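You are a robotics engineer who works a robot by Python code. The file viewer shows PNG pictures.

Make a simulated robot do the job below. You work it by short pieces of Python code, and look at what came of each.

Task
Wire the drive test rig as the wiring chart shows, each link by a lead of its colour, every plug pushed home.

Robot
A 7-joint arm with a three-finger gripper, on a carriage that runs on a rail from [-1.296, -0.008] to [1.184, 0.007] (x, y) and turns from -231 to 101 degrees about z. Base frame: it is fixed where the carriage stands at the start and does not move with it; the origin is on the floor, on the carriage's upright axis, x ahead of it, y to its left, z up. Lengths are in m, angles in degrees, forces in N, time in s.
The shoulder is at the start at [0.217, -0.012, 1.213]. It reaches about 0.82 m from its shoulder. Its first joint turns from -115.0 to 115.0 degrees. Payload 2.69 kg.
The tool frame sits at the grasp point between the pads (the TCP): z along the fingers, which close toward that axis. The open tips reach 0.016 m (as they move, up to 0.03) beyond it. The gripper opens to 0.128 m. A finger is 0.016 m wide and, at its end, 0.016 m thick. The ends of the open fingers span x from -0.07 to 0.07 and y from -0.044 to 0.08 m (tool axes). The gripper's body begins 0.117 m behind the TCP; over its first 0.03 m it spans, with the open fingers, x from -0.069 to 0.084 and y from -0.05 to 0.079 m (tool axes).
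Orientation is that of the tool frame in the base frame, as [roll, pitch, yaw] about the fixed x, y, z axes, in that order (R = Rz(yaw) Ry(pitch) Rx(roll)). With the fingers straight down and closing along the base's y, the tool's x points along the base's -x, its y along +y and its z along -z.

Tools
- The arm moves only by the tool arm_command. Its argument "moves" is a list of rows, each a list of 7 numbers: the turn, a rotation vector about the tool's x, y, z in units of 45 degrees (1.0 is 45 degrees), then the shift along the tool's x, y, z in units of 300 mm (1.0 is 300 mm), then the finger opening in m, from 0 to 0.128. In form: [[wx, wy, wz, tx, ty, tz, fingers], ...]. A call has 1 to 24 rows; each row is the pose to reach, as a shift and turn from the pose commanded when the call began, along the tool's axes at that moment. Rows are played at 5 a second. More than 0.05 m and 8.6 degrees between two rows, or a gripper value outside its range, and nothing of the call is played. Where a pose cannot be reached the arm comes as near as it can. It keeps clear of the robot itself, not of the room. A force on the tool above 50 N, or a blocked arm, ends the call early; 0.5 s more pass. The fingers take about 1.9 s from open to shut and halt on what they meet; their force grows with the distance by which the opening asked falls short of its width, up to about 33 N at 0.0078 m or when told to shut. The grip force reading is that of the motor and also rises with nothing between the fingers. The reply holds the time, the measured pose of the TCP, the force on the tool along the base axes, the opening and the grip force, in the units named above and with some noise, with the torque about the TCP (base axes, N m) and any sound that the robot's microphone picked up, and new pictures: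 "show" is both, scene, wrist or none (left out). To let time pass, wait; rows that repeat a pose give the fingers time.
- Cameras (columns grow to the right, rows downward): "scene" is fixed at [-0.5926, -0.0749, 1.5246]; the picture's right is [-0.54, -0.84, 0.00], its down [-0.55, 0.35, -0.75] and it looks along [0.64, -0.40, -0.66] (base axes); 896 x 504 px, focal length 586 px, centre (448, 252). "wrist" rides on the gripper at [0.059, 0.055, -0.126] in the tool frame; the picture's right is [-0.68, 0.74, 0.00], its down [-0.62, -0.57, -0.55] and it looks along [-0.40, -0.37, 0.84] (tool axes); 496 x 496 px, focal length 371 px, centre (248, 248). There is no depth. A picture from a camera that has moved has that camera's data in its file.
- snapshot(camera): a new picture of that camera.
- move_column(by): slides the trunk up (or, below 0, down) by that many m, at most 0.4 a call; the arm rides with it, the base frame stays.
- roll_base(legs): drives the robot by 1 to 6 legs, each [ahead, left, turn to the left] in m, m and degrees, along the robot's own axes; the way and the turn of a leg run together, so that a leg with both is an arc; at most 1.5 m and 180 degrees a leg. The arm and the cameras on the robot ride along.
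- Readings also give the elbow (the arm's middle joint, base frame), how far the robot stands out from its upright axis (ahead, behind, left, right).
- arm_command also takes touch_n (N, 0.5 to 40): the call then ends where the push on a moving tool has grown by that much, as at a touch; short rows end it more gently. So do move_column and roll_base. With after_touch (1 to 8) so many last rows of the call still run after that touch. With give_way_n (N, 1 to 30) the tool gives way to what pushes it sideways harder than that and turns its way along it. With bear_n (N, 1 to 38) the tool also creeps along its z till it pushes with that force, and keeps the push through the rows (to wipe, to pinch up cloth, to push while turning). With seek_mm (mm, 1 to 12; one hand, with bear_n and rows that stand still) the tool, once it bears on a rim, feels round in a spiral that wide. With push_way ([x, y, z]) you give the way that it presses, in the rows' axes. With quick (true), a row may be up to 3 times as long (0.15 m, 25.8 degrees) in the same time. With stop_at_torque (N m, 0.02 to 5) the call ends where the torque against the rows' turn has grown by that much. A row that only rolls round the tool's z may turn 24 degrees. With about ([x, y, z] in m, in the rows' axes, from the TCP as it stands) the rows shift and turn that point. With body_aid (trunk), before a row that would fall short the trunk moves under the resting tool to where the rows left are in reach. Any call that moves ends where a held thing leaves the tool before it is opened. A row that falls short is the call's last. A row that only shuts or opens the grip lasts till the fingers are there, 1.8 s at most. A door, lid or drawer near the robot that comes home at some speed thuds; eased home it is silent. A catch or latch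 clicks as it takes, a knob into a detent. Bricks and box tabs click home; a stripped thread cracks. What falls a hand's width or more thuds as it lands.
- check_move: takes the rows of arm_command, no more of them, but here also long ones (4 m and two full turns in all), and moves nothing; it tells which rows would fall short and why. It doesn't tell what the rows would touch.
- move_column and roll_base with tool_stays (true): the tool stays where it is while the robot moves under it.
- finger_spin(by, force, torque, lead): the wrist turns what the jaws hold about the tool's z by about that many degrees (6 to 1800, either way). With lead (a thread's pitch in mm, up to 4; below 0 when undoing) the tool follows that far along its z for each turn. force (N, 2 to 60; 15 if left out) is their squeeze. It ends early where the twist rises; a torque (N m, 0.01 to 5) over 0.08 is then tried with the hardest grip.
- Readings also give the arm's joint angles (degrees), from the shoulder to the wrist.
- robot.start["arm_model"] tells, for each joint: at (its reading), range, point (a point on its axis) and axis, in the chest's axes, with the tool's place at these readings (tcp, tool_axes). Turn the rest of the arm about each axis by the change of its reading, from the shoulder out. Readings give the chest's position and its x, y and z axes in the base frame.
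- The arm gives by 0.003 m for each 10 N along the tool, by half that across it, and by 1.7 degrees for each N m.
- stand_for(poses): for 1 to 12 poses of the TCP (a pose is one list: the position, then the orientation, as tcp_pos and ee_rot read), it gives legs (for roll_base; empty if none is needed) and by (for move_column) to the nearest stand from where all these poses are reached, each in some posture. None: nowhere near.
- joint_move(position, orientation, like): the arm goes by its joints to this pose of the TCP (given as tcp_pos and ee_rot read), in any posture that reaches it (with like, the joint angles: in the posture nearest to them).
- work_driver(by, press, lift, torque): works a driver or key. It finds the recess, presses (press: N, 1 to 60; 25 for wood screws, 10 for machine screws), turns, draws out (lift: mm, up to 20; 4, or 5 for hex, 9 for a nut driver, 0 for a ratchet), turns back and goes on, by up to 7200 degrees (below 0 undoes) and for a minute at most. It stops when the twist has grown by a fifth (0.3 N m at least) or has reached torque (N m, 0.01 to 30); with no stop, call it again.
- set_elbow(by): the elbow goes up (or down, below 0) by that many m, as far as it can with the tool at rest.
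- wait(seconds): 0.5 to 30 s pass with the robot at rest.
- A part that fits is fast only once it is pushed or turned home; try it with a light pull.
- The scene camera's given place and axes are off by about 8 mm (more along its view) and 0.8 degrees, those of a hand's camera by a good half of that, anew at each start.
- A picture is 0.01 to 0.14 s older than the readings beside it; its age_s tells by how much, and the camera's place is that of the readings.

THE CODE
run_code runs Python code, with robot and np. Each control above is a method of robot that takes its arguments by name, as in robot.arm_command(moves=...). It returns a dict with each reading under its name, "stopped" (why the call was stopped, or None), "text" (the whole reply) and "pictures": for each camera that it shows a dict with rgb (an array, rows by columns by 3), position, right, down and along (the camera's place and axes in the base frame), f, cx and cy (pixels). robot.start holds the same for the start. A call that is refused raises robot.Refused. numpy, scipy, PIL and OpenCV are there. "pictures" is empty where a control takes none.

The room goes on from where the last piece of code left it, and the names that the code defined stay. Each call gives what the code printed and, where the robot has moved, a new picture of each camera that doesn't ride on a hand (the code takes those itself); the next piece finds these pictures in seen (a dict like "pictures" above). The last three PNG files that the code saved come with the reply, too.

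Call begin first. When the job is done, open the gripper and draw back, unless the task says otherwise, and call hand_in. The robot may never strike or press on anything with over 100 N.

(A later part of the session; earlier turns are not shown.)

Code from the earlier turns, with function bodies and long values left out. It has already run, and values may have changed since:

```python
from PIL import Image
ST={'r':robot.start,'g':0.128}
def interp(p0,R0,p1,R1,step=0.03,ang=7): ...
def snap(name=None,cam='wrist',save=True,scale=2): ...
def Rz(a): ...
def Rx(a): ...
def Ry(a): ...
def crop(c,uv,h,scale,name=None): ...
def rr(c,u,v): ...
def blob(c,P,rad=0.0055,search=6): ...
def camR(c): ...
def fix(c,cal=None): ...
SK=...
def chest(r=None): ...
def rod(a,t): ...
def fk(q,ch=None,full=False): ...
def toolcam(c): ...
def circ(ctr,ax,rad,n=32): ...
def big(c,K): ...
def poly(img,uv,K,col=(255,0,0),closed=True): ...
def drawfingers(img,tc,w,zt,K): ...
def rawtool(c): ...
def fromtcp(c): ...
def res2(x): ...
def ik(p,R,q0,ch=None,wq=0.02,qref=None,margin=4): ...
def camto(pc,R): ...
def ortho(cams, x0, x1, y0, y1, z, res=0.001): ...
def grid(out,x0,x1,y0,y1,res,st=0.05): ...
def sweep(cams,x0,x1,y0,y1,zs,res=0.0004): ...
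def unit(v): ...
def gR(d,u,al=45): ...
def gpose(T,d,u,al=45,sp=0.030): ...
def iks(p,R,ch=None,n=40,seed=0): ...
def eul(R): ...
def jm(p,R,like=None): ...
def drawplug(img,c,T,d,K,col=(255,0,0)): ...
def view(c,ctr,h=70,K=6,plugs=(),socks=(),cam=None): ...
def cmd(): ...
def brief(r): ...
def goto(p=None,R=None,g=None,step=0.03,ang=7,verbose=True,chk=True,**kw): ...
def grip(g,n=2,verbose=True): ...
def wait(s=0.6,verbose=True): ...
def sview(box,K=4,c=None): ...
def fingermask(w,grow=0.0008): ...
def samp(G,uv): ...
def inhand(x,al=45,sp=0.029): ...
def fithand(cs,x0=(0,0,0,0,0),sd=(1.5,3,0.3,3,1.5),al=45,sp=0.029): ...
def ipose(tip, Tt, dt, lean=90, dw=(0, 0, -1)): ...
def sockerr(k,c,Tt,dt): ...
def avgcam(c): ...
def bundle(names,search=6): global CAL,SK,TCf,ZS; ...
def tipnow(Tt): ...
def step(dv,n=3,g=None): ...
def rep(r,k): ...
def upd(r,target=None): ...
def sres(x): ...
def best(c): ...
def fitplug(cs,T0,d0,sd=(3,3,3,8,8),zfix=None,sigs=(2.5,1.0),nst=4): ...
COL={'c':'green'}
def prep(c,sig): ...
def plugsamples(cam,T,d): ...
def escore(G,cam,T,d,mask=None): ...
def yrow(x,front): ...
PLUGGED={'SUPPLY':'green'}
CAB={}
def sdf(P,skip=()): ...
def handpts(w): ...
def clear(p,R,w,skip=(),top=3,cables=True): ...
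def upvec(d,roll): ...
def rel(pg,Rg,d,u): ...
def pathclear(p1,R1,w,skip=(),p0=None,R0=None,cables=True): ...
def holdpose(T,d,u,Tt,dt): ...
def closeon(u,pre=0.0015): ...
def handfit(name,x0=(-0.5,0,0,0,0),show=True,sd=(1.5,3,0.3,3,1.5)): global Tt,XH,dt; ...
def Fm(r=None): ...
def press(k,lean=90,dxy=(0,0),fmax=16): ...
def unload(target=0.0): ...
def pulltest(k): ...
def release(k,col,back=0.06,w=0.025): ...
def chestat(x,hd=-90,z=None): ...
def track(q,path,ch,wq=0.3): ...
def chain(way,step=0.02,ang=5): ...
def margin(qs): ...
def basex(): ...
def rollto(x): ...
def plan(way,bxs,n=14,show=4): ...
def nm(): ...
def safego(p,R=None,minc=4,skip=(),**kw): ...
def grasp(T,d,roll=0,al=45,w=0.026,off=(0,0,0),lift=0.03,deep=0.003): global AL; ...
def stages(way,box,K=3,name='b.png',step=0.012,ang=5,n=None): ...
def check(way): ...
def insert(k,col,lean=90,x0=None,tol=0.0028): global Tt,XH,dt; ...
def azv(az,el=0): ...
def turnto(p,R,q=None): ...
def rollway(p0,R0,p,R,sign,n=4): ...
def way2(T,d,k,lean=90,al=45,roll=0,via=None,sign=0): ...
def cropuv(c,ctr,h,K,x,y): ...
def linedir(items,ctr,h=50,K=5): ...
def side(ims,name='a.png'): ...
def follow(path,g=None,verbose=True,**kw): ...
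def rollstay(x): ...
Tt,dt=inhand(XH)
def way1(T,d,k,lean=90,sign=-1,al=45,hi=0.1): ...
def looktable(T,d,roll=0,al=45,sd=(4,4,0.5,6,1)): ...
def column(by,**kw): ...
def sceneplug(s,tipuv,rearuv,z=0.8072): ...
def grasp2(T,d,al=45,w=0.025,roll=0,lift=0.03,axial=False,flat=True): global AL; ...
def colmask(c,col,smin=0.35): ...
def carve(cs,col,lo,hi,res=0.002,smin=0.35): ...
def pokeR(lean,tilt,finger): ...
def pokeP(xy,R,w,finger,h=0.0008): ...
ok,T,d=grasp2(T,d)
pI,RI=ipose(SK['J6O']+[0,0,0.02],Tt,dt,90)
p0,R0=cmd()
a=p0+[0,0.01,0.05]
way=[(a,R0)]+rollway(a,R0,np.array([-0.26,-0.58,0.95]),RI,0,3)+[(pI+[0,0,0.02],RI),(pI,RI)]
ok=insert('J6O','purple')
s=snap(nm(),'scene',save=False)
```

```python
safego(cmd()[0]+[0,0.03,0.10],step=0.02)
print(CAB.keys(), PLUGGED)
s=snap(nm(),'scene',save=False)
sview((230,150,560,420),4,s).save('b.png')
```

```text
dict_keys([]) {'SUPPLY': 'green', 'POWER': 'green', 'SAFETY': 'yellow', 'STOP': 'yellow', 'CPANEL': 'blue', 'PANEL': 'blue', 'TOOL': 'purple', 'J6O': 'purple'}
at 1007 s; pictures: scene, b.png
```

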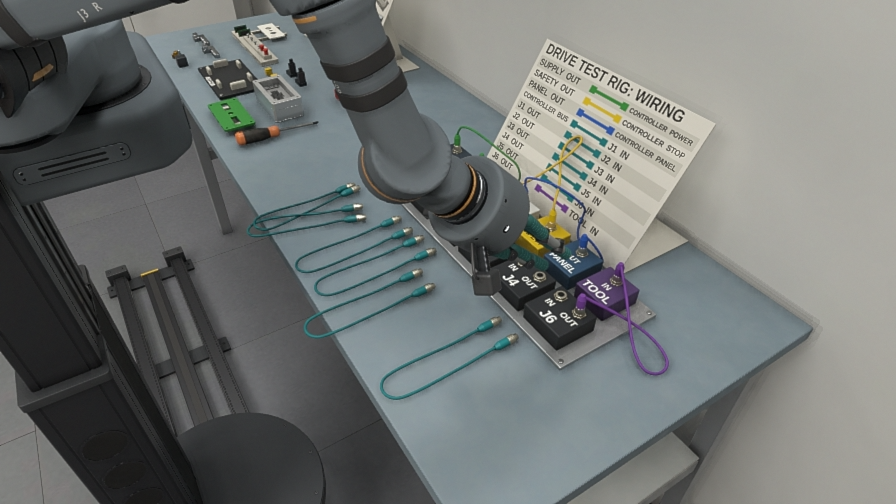

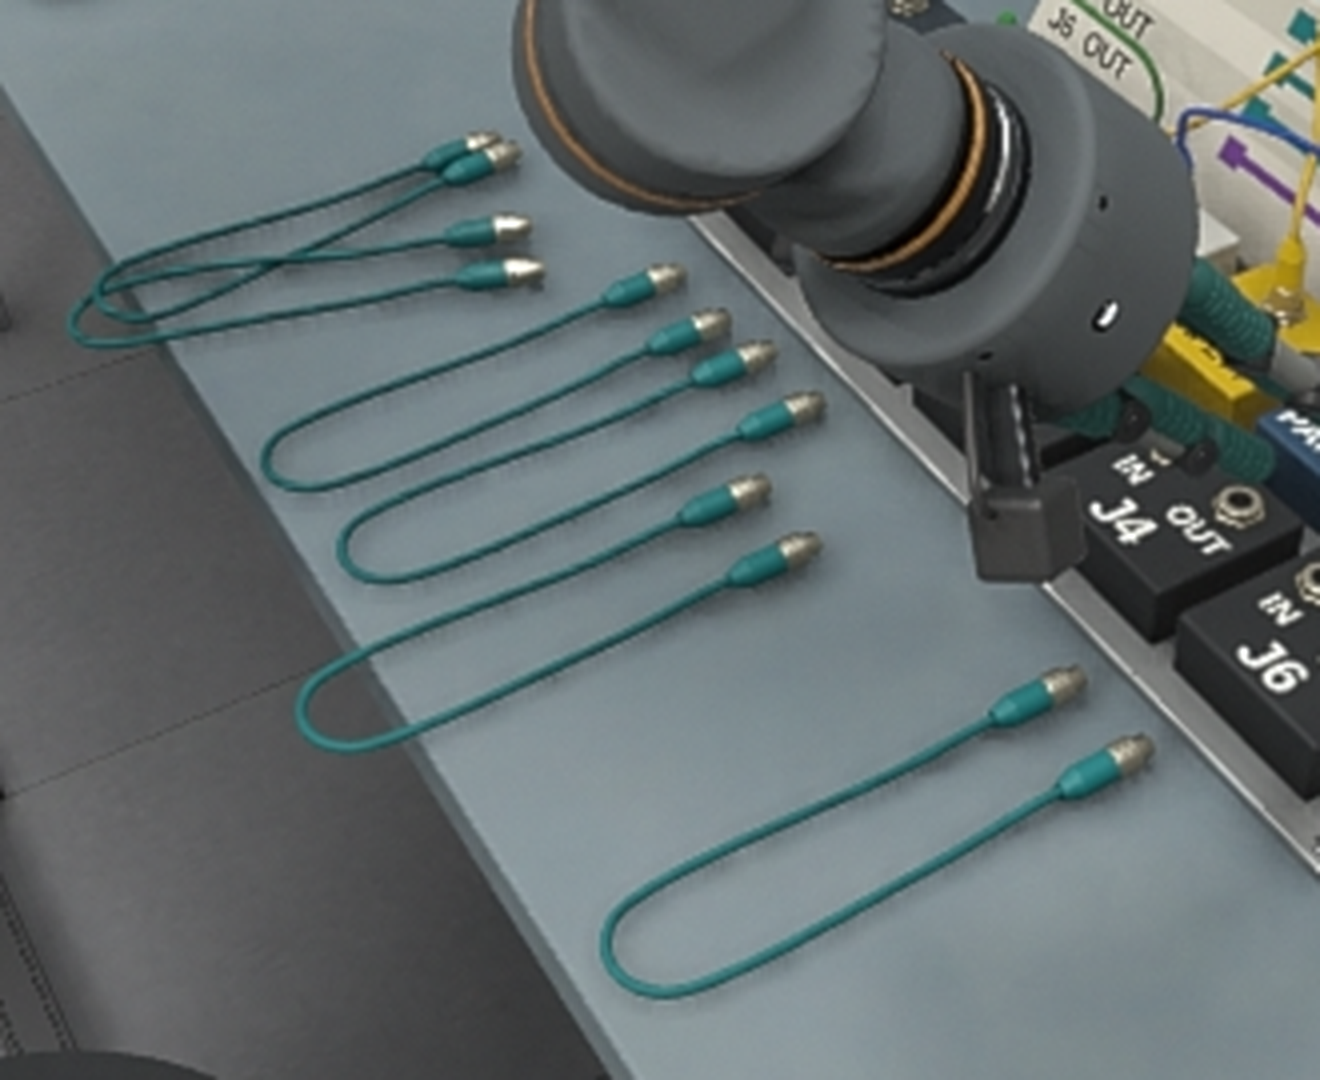

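```python
COL['c']='teal'
def px(u,v,box=(230,150),K=4): return (box[0]+u/K-0.5,box[1]+v/K-0.5)
TP={}
for n_,tip,rear in [('T3a',(730,318),(648,348)),('T3b',(684,273),(603,300)),('T4a',(824,402),(738,432)),('T4b',(776,350),(692,380)),('T5a',(822,543),(728,580)),('T5b',(770,485),(678,518)),('T6a',(1152,746),(1058,790)),('T6b',(1085,677),(992,718)),('T2a',(542,271),(456,279)),('T2b',(531,225),(445,237))]:
    TP[n_]=sceneplug(s,px(*tip),px(*rear))
T,d=TP['T3a']; AL=45;SP=0.029
W=way1(T,d,'BUS')
for p,R in W: print(p.round(3),np.round(eul(R)),clear(p,R,0.025,(),2,False))
bx,q=plan(W,[0.4,0.5,0.6])
```

```text
len 0.04492246016748207
fit [ 0.1949 -0.4951  0.8072] [ 0.034  -0.9994  0.0015] az -88.1 el 0.1 [-1.8  0.4 -0.  -2.5  0.1] 117
len 0.044453599266767195
fit [ 0.2384 -0.4941  0.8072] [ 0.0191 -0.9998  0.0011] az -88.9 el 0.1 [-1.2  0.5 -0.  -3.2  0.1] 118
len 0.044835893902613465
fit [ 0.1177 -0.502   0.8072] [ 0.0062 -1.     -0.0003] az -89.6 el -0.0 [-1.4  0.2 -0.  -3.7 -0. ] 119
len 0.04514144691793497
fit [ 0.1621 -0.5016  0.8071] [ 0.014  -0.9999 -0.0018] az -89.2 el -0.1 [-1.9  0.2 -0.  -2.6 -0.1] 121
len 0.046223028592650754
fit [ 0.0372 -0.4513  0.8072] [ 0.013  -0.9999 -0.0001] az -89.3 el -0.0 [-1.5 -0.1 -0.  -2.8 -0. ] 121
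len 0.04553060088141264
fit [ 0.0811 -0.4515  0.8073] [ 0.003  -1.      0.0035] az -89.8 el 0.2 [-1.2  0.5 -0.  -3.6  0.2] 123
len 0.04525847074497363
fit [-0.1318 -0.5036  0.8072] [ 0.0298 -0.9996  0.0009] az -88.3 el 0.0 [-1.6 -0.  -0.  -3.4  0. ] 126
len 0.04532478932962888
fit [-0.0878 -0.5028  0.8072] [ 0.0109 -0.9999  0.0003] az -89.4 el 0.0 [-1.6  0.1 -0.  -2.7  0. ] 124
len 0.04255035171902683
fit [ 0.2775 -0.4367  0.8072] [-0.3234 -0.9463 -0.0011] az -108.9 el -0.1 [-0.5 -0.2  0.  -3.8 -0.1] 111
len 0.04383887279922095
fit [ 0.315  -0.4473  0.8072] [-0.2554 -0.9668  0.0023] az -104.8 el 0.1 [-1.3  0.4 -0.  -3.1  0.1] 103
[ 0.193 -0.454  0.991] [135.   0.   2.] [(136.0, 'J3', 'Ctip'), (136.3, 'J1', 'Btip')]
[ 0.193 -0.454  0.831] [135.   0.   2.] [(-1.1, 'table', 'Btip'), (32.1, 'plate', 'Atip')]
[ 0.193 -0.474  0.931] [135.   0.   2.] [(75.4, 'J3', 'Ctip'), (75.9, 'J1', 'Btip')]
[ 0.195 -0.476  0.931] [145.  30.  37.] [(74.5, 'J1', 'Bf'), (74.9, 'J3', 'Btip')]
[ 0.196 -0.477  0.931] [180.  45.  91.] [(73.5, 'J3', 'Btip'), (74.2, 'J1', 'Btip')]
[ 0.197 -0.479  0.931] [-145.   30.  145.] [(72.5, 'J1', 'Atip'), (73.7, 'J3', 'Btip')]
[ 0.198 -0.48   0.931] [-135.    0. -180.] [(71.4, 'J1', 'Atip'), (71.8, 'J3', 'Atip')]
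[ 0.202 -0.671  0.919] [-135.    0. -180.] [(25.3, 'skPOWER', 'Ctip'), (25.3, 'skSTOP', 'Btip')]
[ 0.202 -0.671  0.889] [-135.    0. -180.] [(7.3, 'ctrl', 'Atip'), (11.7, 'skBUS', 'Af')]
plan 29 0.6 [ 18.  64.  64. 101. -85. -53. 125.] [ 89.  33.  54.  30.  62. 103.  49.] 6
plan 26 0.6 [ 15.  68.  65.  98. -88. -54. 128.] [ 88.  30.  53.  27.  60. 101.  46.] 6
plan 12 0.4 [ 90. -75.  62. 143.  10. -81. 105.] [ 21.  59.  60.   7. 149.  77.  65.] 5
plan 7 0.5 [ -4.  87.  61. 113. -77. -52. 112.] [ 61.  10.  58.  36.  69. 111.  62.] 5
at 1007 s; pictures: none, as the robot has not moved
```

```python
print(cmd()[0])
safego([cmd()[0][0],-0.46,1.04],step=0.025)
rollto(0.6)
r=turnto(W[0][0]+[0,0,0.03],W[0][1]); print(ST['r']['joint angles'])
print(check(W))
T,d=looktable(T,d,sd=(2.5,2.5,0.3,4,0.7))
c=snap(nm(),save=False); Image.fromarray(big(c,2)).save('b.png')
```

```text
[-0.17   -0.4968  1.0228]
base [0.6031, 0.0066, -90.2] [0.2333, -0.4565, 1.0402] None
[-35.7, 117.6, 79.8, 37.0, -107.3, -80.0, -173.3]
would fall short: row 2, 4, 5, 6, 7, 8, 9, 10, 11, 12, 13 (row 2: joint 4, 7 at its end (1 is at the shoulder); short by 0.027 m and 1.0 degrees; another posture of the arm reaches the last pose; with body_aid the robot looks for a place from which the rows are in reach)
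fit [ 0.1916 -0.4959  0.8072] [ 0.0121 -0.9999  0.0001] az -89.3 el 0.0 [ 0.7  2.8 -0.   1.3 -0.1] 147
fit [ 0.1922 -0.4958  0.807 ] [ 0.0254 -0.9997  0.0003] az -88.5 el 0.0 [-0.  -0.4 -0.1 -0.8  0. ] 122
at 1026 s; pictures: scene, a.png, b.png
```

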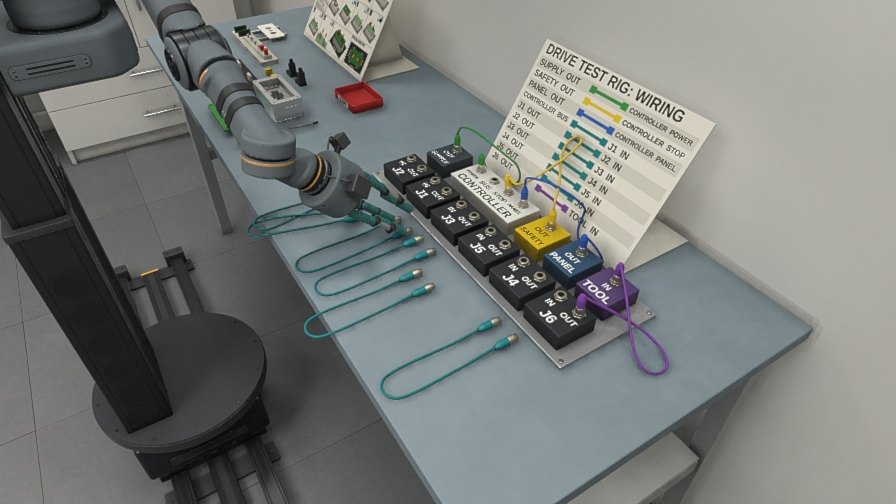

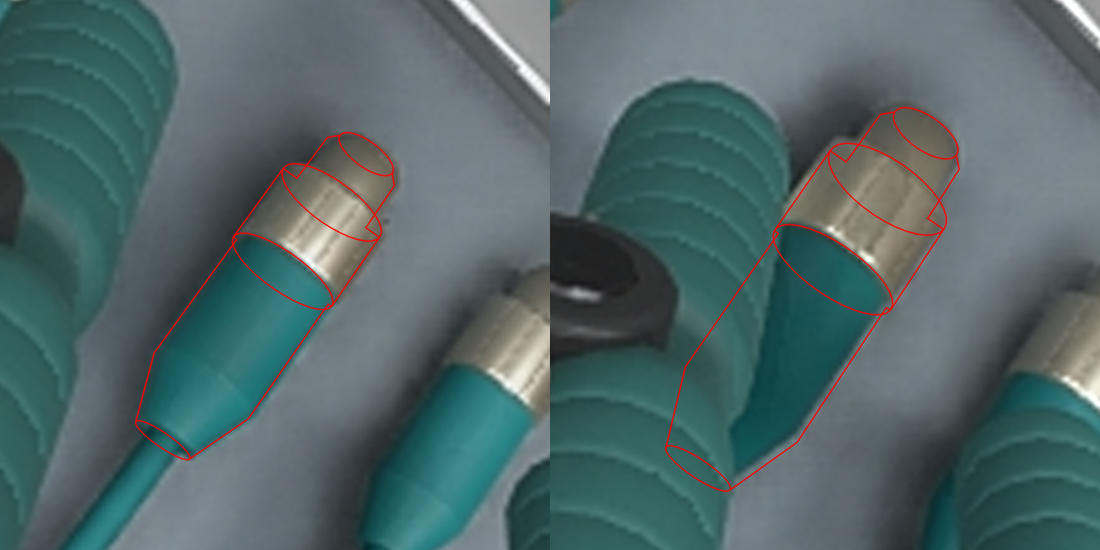

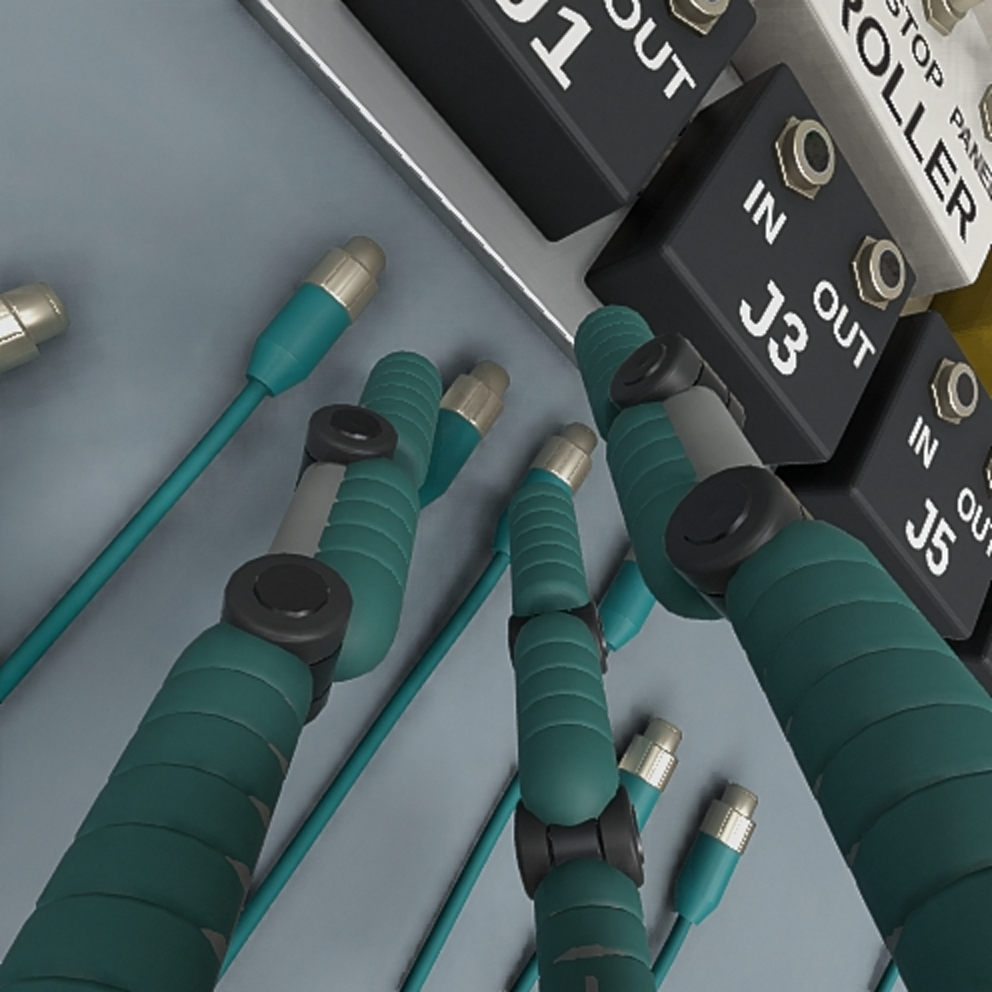

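```python
hv=W[0][0]+[0,0.02,0.06]
safego(hv,W[0][1],step=0.02)
jm(hv,W[0][1],q)
W=way1(T,d,'BUS'); print(check(W))
```

```text
t 1034.3 p [0.1935, -0.4341, 1.0502] rot [135.0, 0.0, 1.8] F [0.4, -0.1, -0.1] T [0.01, 0.03, -0.02] w 0.0359 gf 0.1
[22.0, 62.3, 44.0, 110.4, -95.3, -57.1, 140.2]
every row is in reach
at 1034 s; pictures: scene
```

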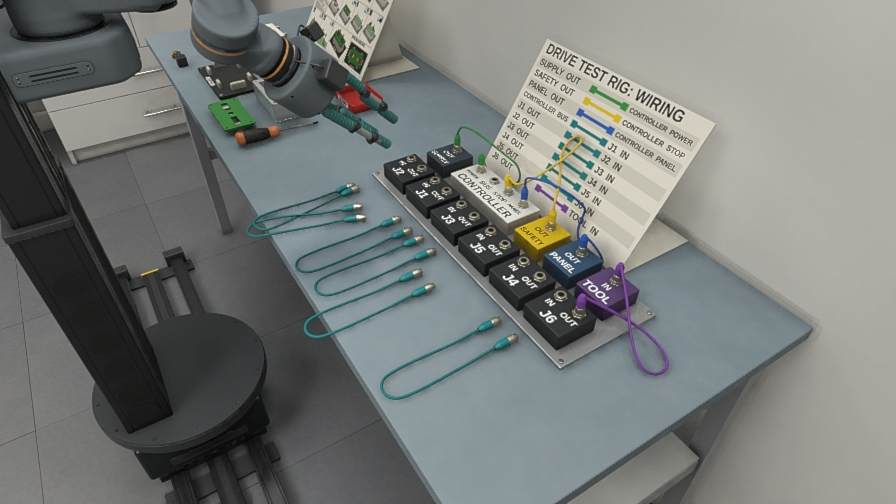

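```python
def plugpts(T,d):
    sv=np.arange(0.002,0.0446,0.002); r=np.where(sv<0.008,0.005,np.where(sv<0.036,0.0072,0.0072-(sv-0.036)*0.4))
    return np.array(T)-sv[:,None]*unit(d),r
def plugclear(p,R,w,T,d):
    P,Rr,L=handpts(w);Pw=p+P@R.T;C,r=plugpts(T,d)
    D=np.linalg.norm(Pw[:,None]-C[None],axis=2)-Rr[:,None]-r[None]; i=np.unravel_index(D.argmin(),D.shape)
    return round(D.min()*1000,1),L[i[0]]
T,d=looktable(T,d,sd=(1.5,1.5,0.3,3,0.7))
c=snap(nm(),save=False)
Tn,dn=fitplug([c],TP['T4b'][0]+[-0.0025,0,0],TP['T4b'][1],sd=(2,2,0.3,3,0.7))
u=upvec(d,0);pg,Rg=gpose(T,d,u,45,SP)
for w in(0.025,0.023,0.0205): print(w,plugclear(pg+u*0.0045,Rg,w,Tn,dn),plugclear(pg+u*0.0045,Rg,w,T,d),plugclear(pg,Rg,w,Tn,dn))
```

```text
fit [ 0.1918 -0.4958  0.807 ] [ 0.0164 -0.9999  0.0004] az -89.1 el 0.0 [-0.1  0.3  0.   0.5  0. ] 150
fit [ 0.1921 -0.4957  0.8069] [ 0.0229 -0.9997 -0.0011] az -88.7 el -0.1 [-0.1 -0.2 -0.1 -0.4 -0.1] 128
fit [ 0.1596 -0.502   0.8071] [-0.0118 -0.9999 -0.002 ] az -90.7 el -0.1 [ 0.5 -0.5 -0.   1.5 -0. ] 117
0.025 (np.float64(-1.3), 'Ctip') (np.float64(2.8), 'Ctip') (np.float64(-1.3), 'Ctip')
0.023 (np.float64(-0.3), 'Ctip') (np.float64(2.0), 'Ctip') (np.float64(-0.5), 'Ctip')
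0.0205 (np.float64(0.8), 'Ctip') (np.float64(1.1), 'Btip') (np.float64(0.5), 'Ctip')
at 1040 s; pictures: scene, a.png
```

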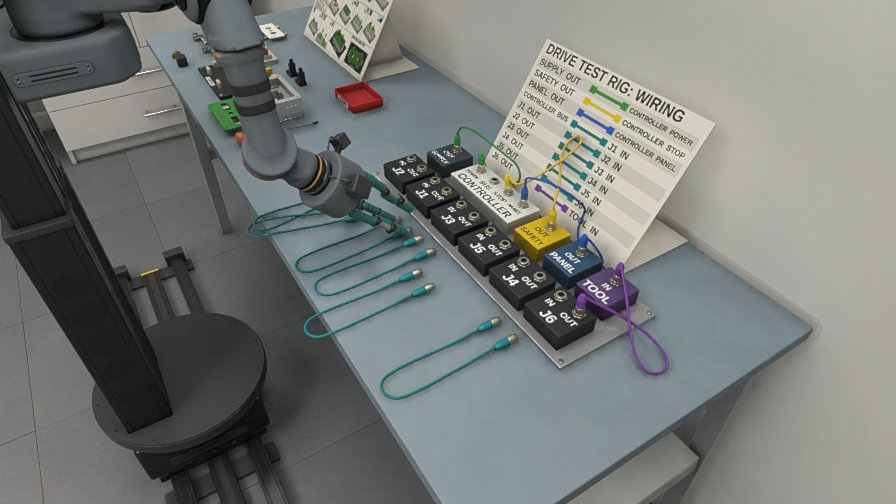

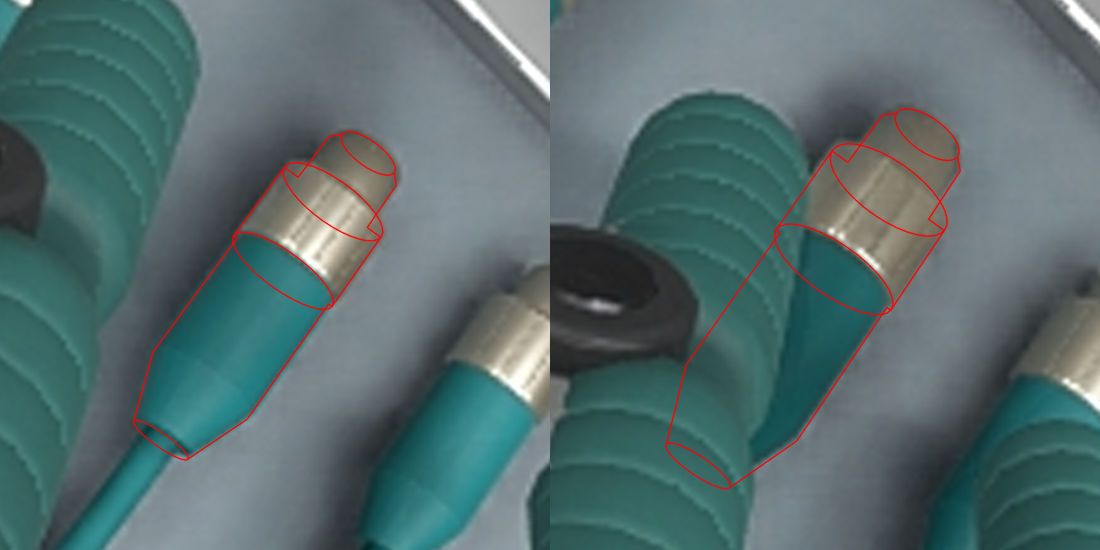

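```python
ok,T,d=grasp2(T,d,w=0.0238); print(ok)
sview((230,120,560,360),3).save('b.png')
```

```text
fit [ 0.1924 -0.4956  0.8071] [ 0.0331 -0.9994 -0.0015] az -88.1 el -0.1 [-0.1 -0.2 -0.  -0.6 -0.1] 112
cage [ 4.3 -0.1  0.1] moved 0.1 mm 0.6 deg
  touch: stopped in row 5: the force on the tool changed by as much a [0.1906, -0.4536, 0.8326]
t 1051.3 p [0.1913, -0.4538, 0.8313] rot [134.7, 0.1, 0.9] F [0.42, 0.9, 2.6] T [-0.04, -0.01, -0.05] w 0.0163 gf 26.4
rel [ 1.7 -1.4 -0.5] [ 0.4 -1.2  0.2]
inhand [-0.84  0.91  0.04  1.19 -0.35] 100 w 0.0163
True
at 1055 s; pictures: scene, a.png, b.png
```

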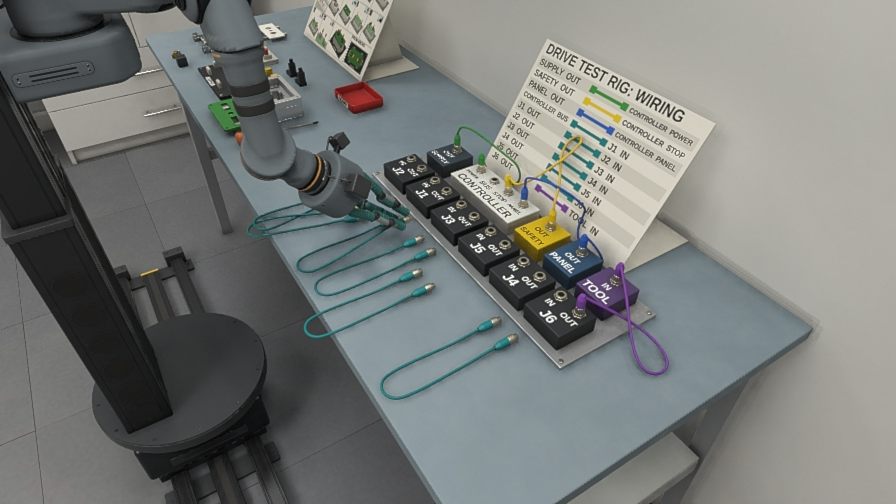

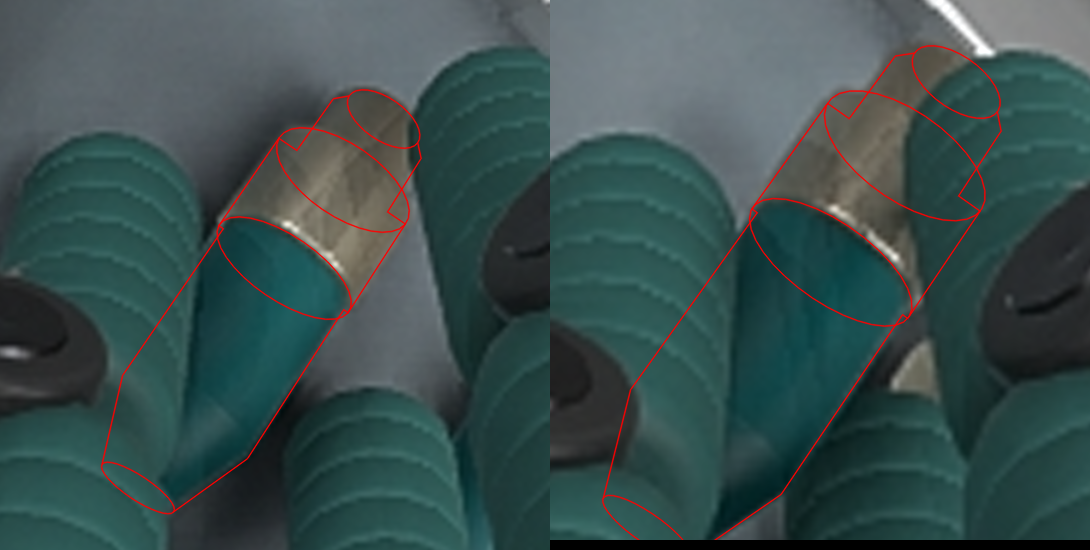

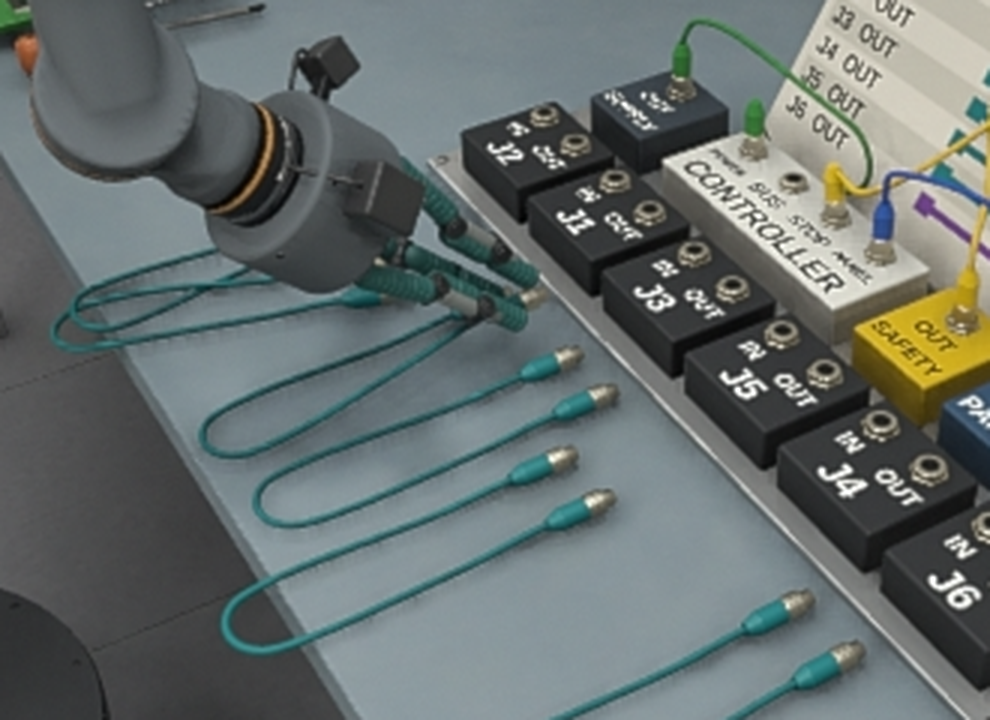

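```python
pI,RI=ipose(SK['BUS']+[0,0,0.02],Tt,dt,90)
p0,R0=cmd()
a=np.array([p0[0]+0.02,p0[1]-0.01,0.93])
b=np.array([0.235,-0.48,0.94])
RW=rollway(a,R0,b,RI,-1,4)
stages([(a,R0)]+RW[:2],(230,120,530,360),2)
print(Fm(ST['r']))
```

```text
[ 0.17  0.56 -0.2 ]
at 1065 s; pictures: scene, b.png
```

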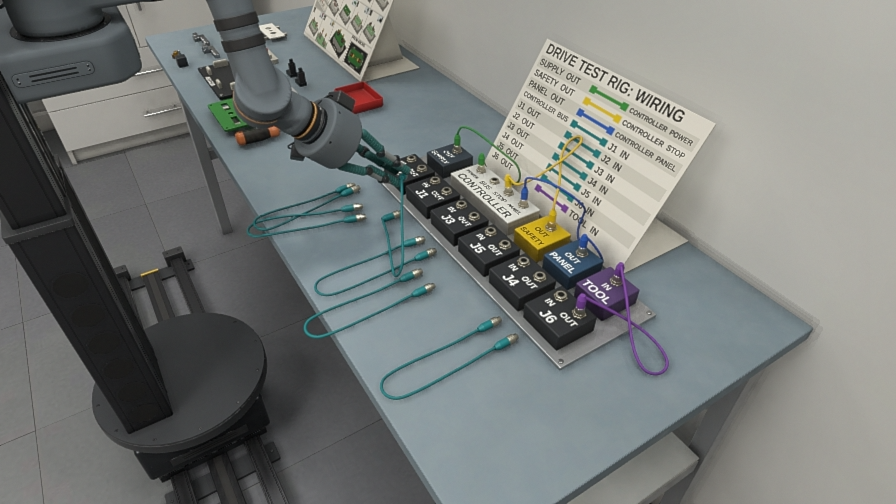

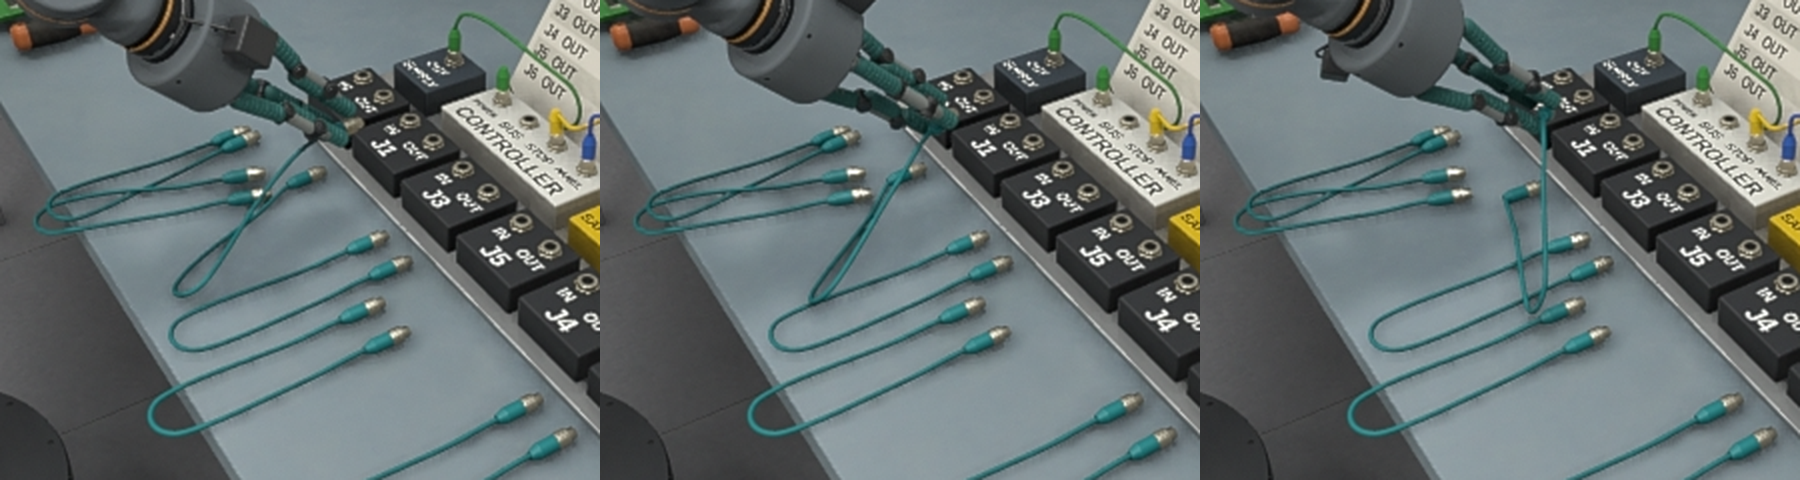

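```python
stages(RW[2:]+[(np.array([0.225,-0.55,0.94]),RI)],(280,90,580,330),2)
print(Fm(ST['r']))
```

```text
[-0.08  0.   -0.2 ]
at 1076 s; pictures: scene, b.png
```

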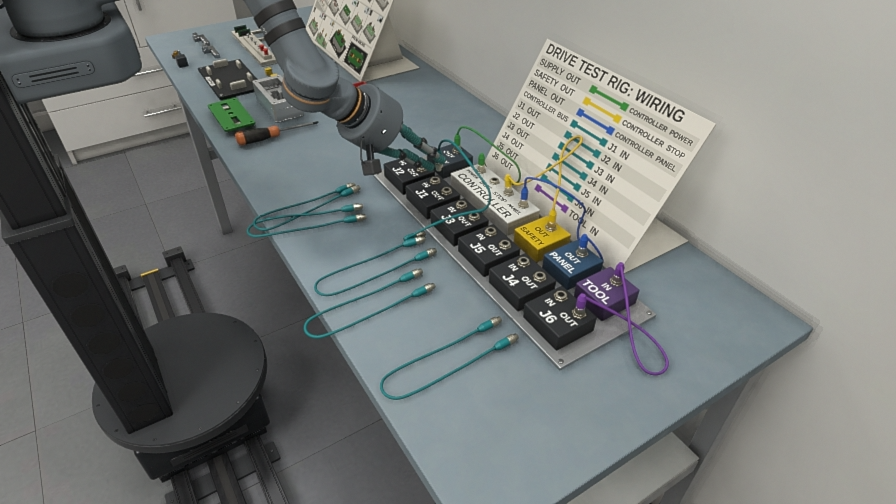

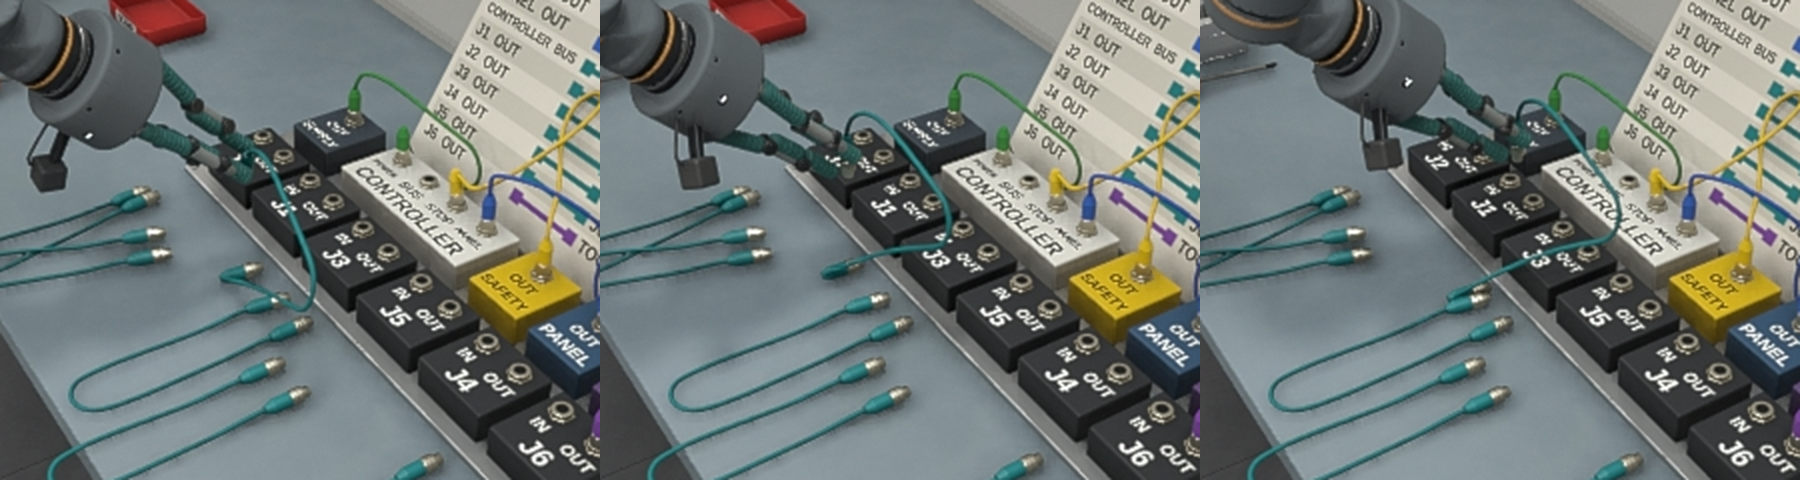

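```python
for ln in (45,55,65,90):
    p,R=ipose(SK['BUS']+[0,0,-0.008],Tt,dt,ln); print(ln,clear(p,R,0.0165,(),3,False),clear(p,R,0.025,(),3,False),check([(cmd()[0],R),(p+[0,0,0.06],R),(p,R)])[:40])
pI,RI=ipose(SK['BUS']+[0,0,0.02],Tt,dt,55)
stages([(np.array([0.25,-0.55,0.945]),RI),(np.array([0.24,-0.60,0.945]),RI)],(330,110,560,300),4)
```

```text
45 [(2.2, 'skPOWER', 'Ckn'), (3.3, 'ctrl', 'Atip'), (6.9, 'skBUS', 'Atip')] [(-0.2, 'ctrl', 'Atip'), (2.3, 'skPOWER', 'Ckn'), (6.2, 'skBUS', 'Atip')] every row is in reach
55 [(3.3, 'ctrl', 'Atip'), (4.3, 'skPOWER', 'Ckn'), (6.9, 'skBUS', 'Atip')] [(-0.2, 'ctrl', 'Atip'), (2.9, 'skPOWER', 'Ckn'), (6.2, 'skBUS', 'Atip')] every row is in reach
65 [(3.3, 'ctrl', 'Atip'), (6.9, 'skBUS', 'Atip'), (8.4, 'skPOWER', 'Ckn')] [(-0.2, 'ctrl', 'Atip'), (5.7, 'skPOWER', 'Ckn'), (6.2, 'skBUS', 'Atip')] every row is in reach
90 [(3.3, 'ctrl', 'Atip'), (6.9, 'skBUS', 'Atip'), (18.7, 'skPOWER', 'Ctip')] [(-0.2, 'ctrl', 'Atip'), (6.2, 'skBUS', 'Atip'), (14.9, 'skPOWER', 'Ctip')] every row is in reach
at 1083 s; pictures: scene, b.png
```

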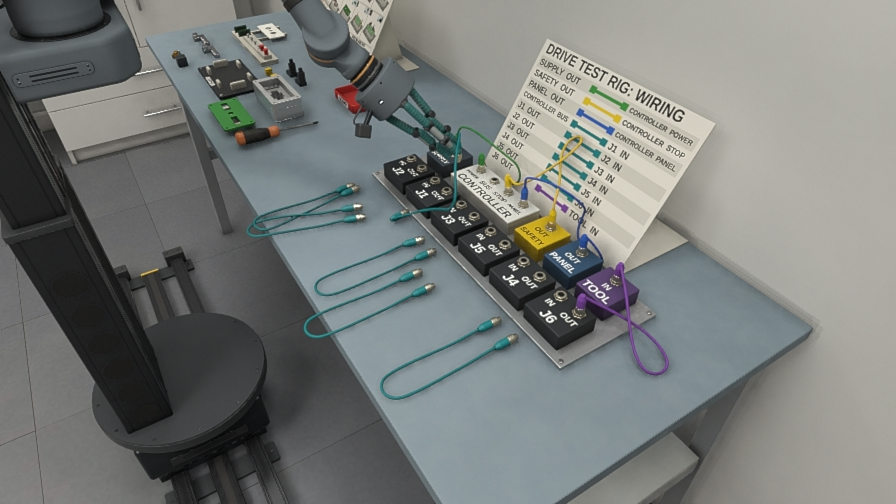

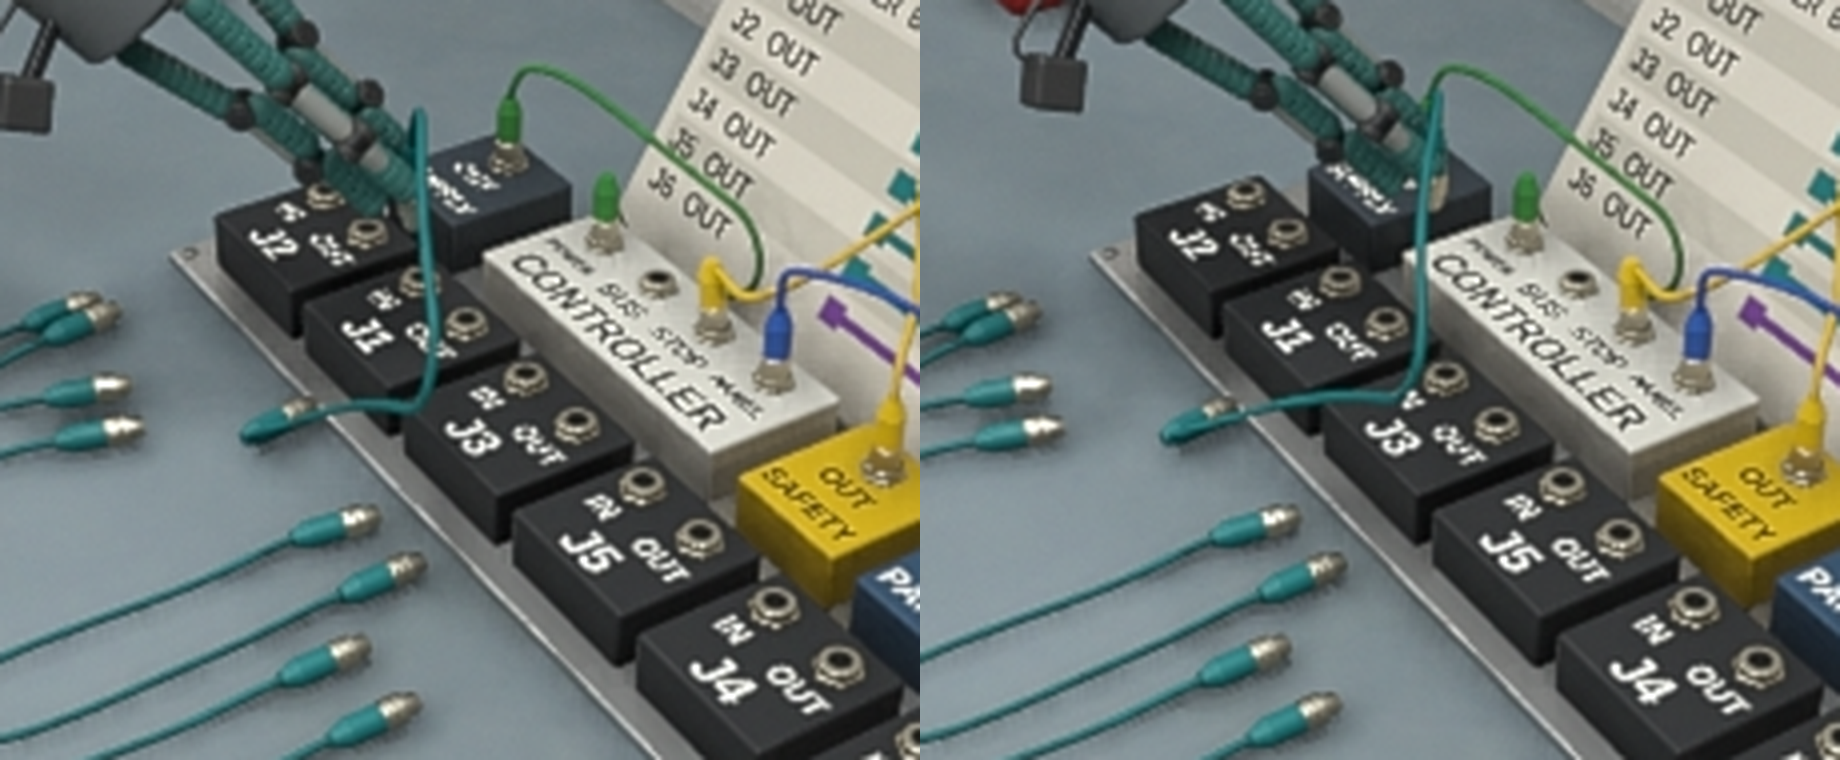

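```python
LN=62
pI,RI=ipose(SK['BUS']+[0,0,0.02],Tt,dt,LN)
stages([(pI+[0,0,0.035],RI),(pI,RI)],(330,110,560,300),4)
print(Fm(ST['r']))
c=snap(nm(),save=False); Image.fromarray(big(c,2)).save('a.png')
```

```text
[-0.03  0.03  0.21]
at 1091 s; pictures: scene, b.png, a.png
```

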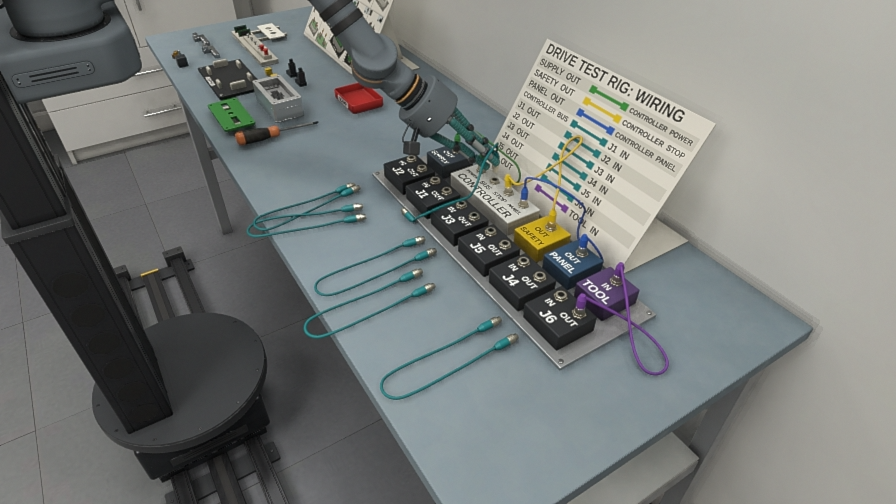

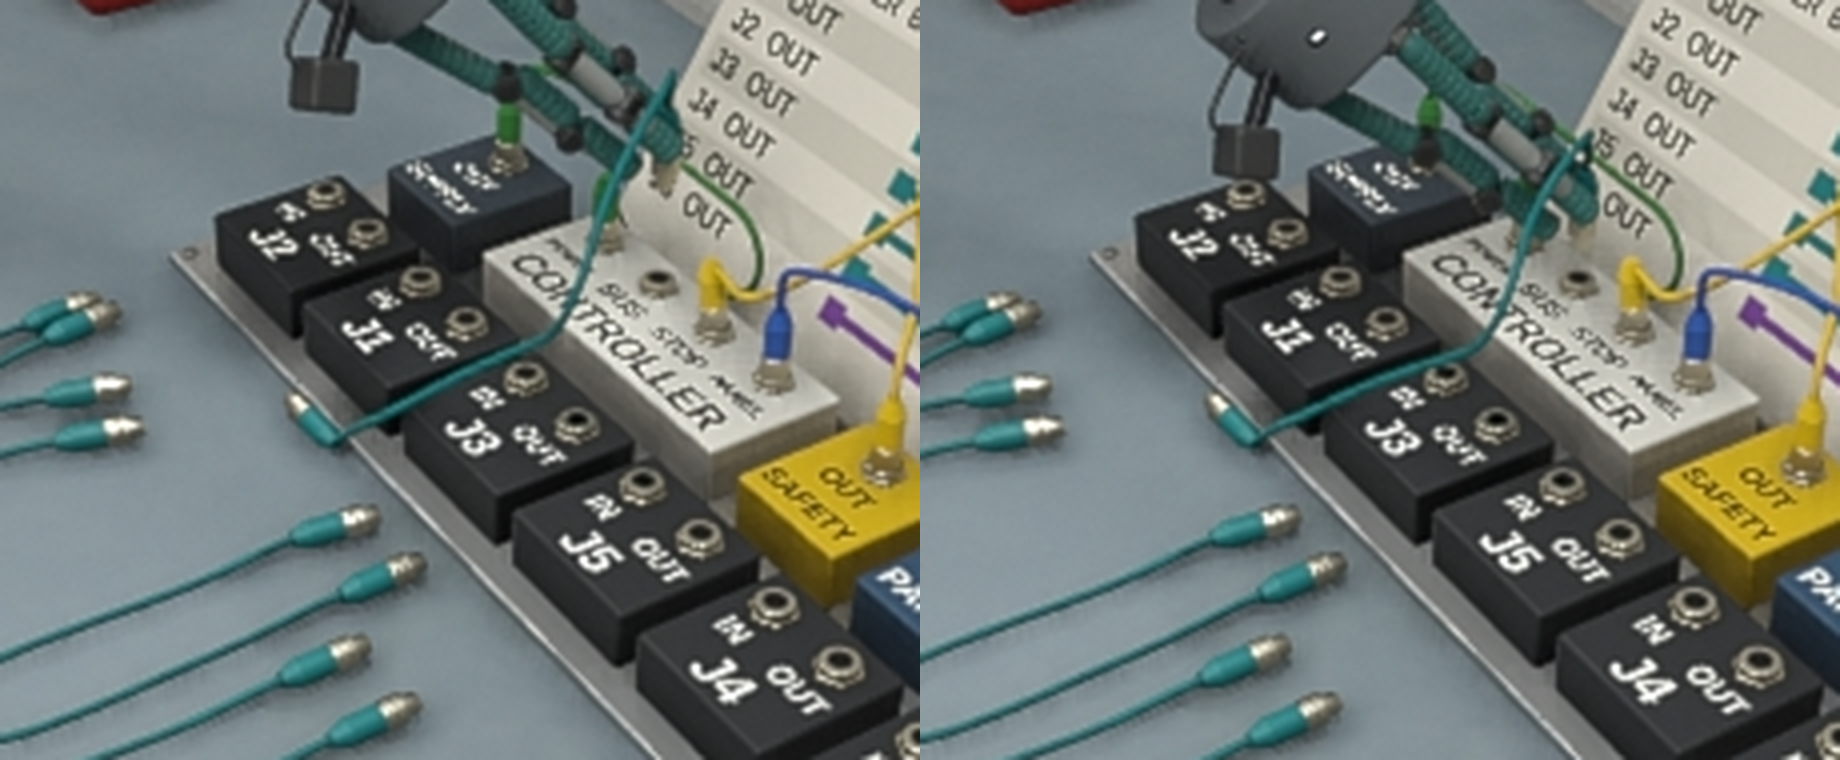

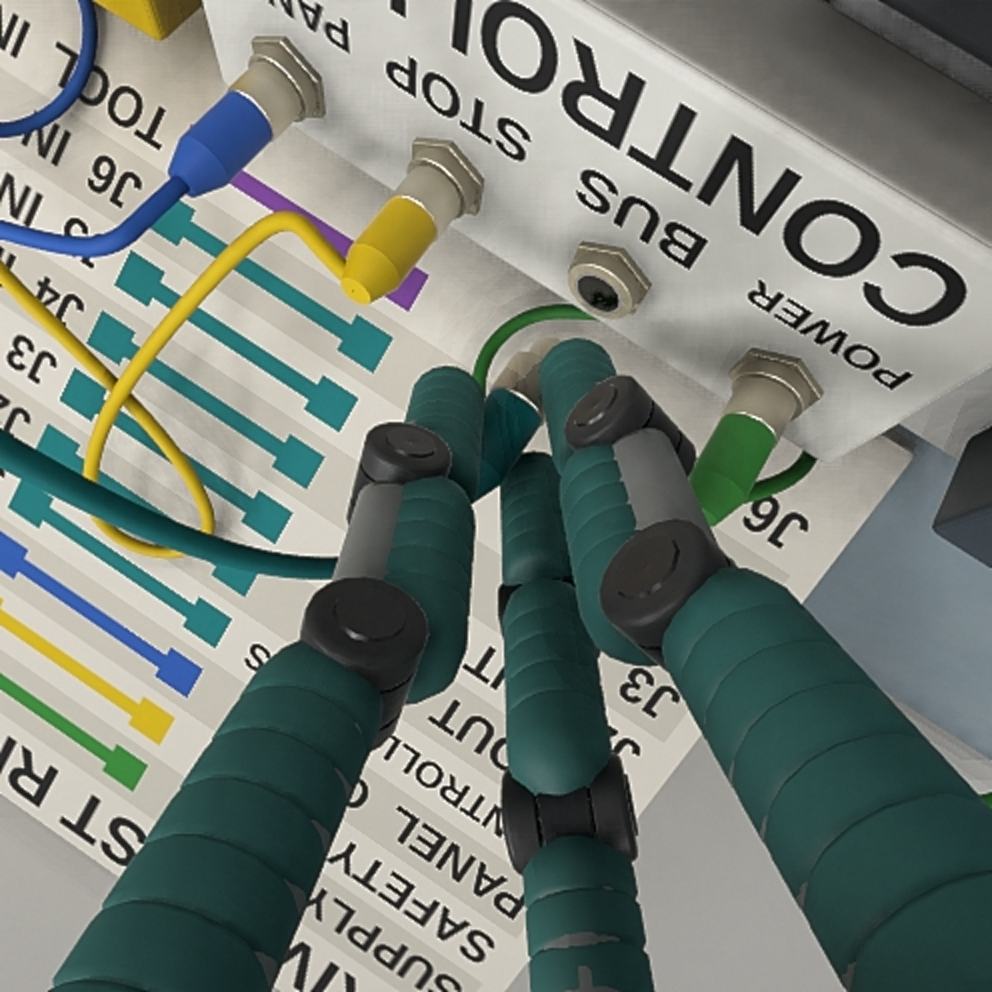

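```python
way=[(pI+[0,0,0.05],RI),(np.array([0.25,-0.52,1.0]),RI),(np.array([0.26,-0.46,1.10]),RI),(np.array([0.26,-0.44,1.2]),RI),(np.array([0.26,-0.42,1.25]),RI)]
print(check(way))
stages(way,(300,0,560,300),2)
print(Fm(ST['r']),ST['r']['joint angles'])
```

```text
every row is in reach
[-0.23  0.13 -1.05] [-18.1, 101.1, 8.9, 112.5, -108.8, -51.8, 9.9]
at 1108 s; pictures: scene, b.png
```

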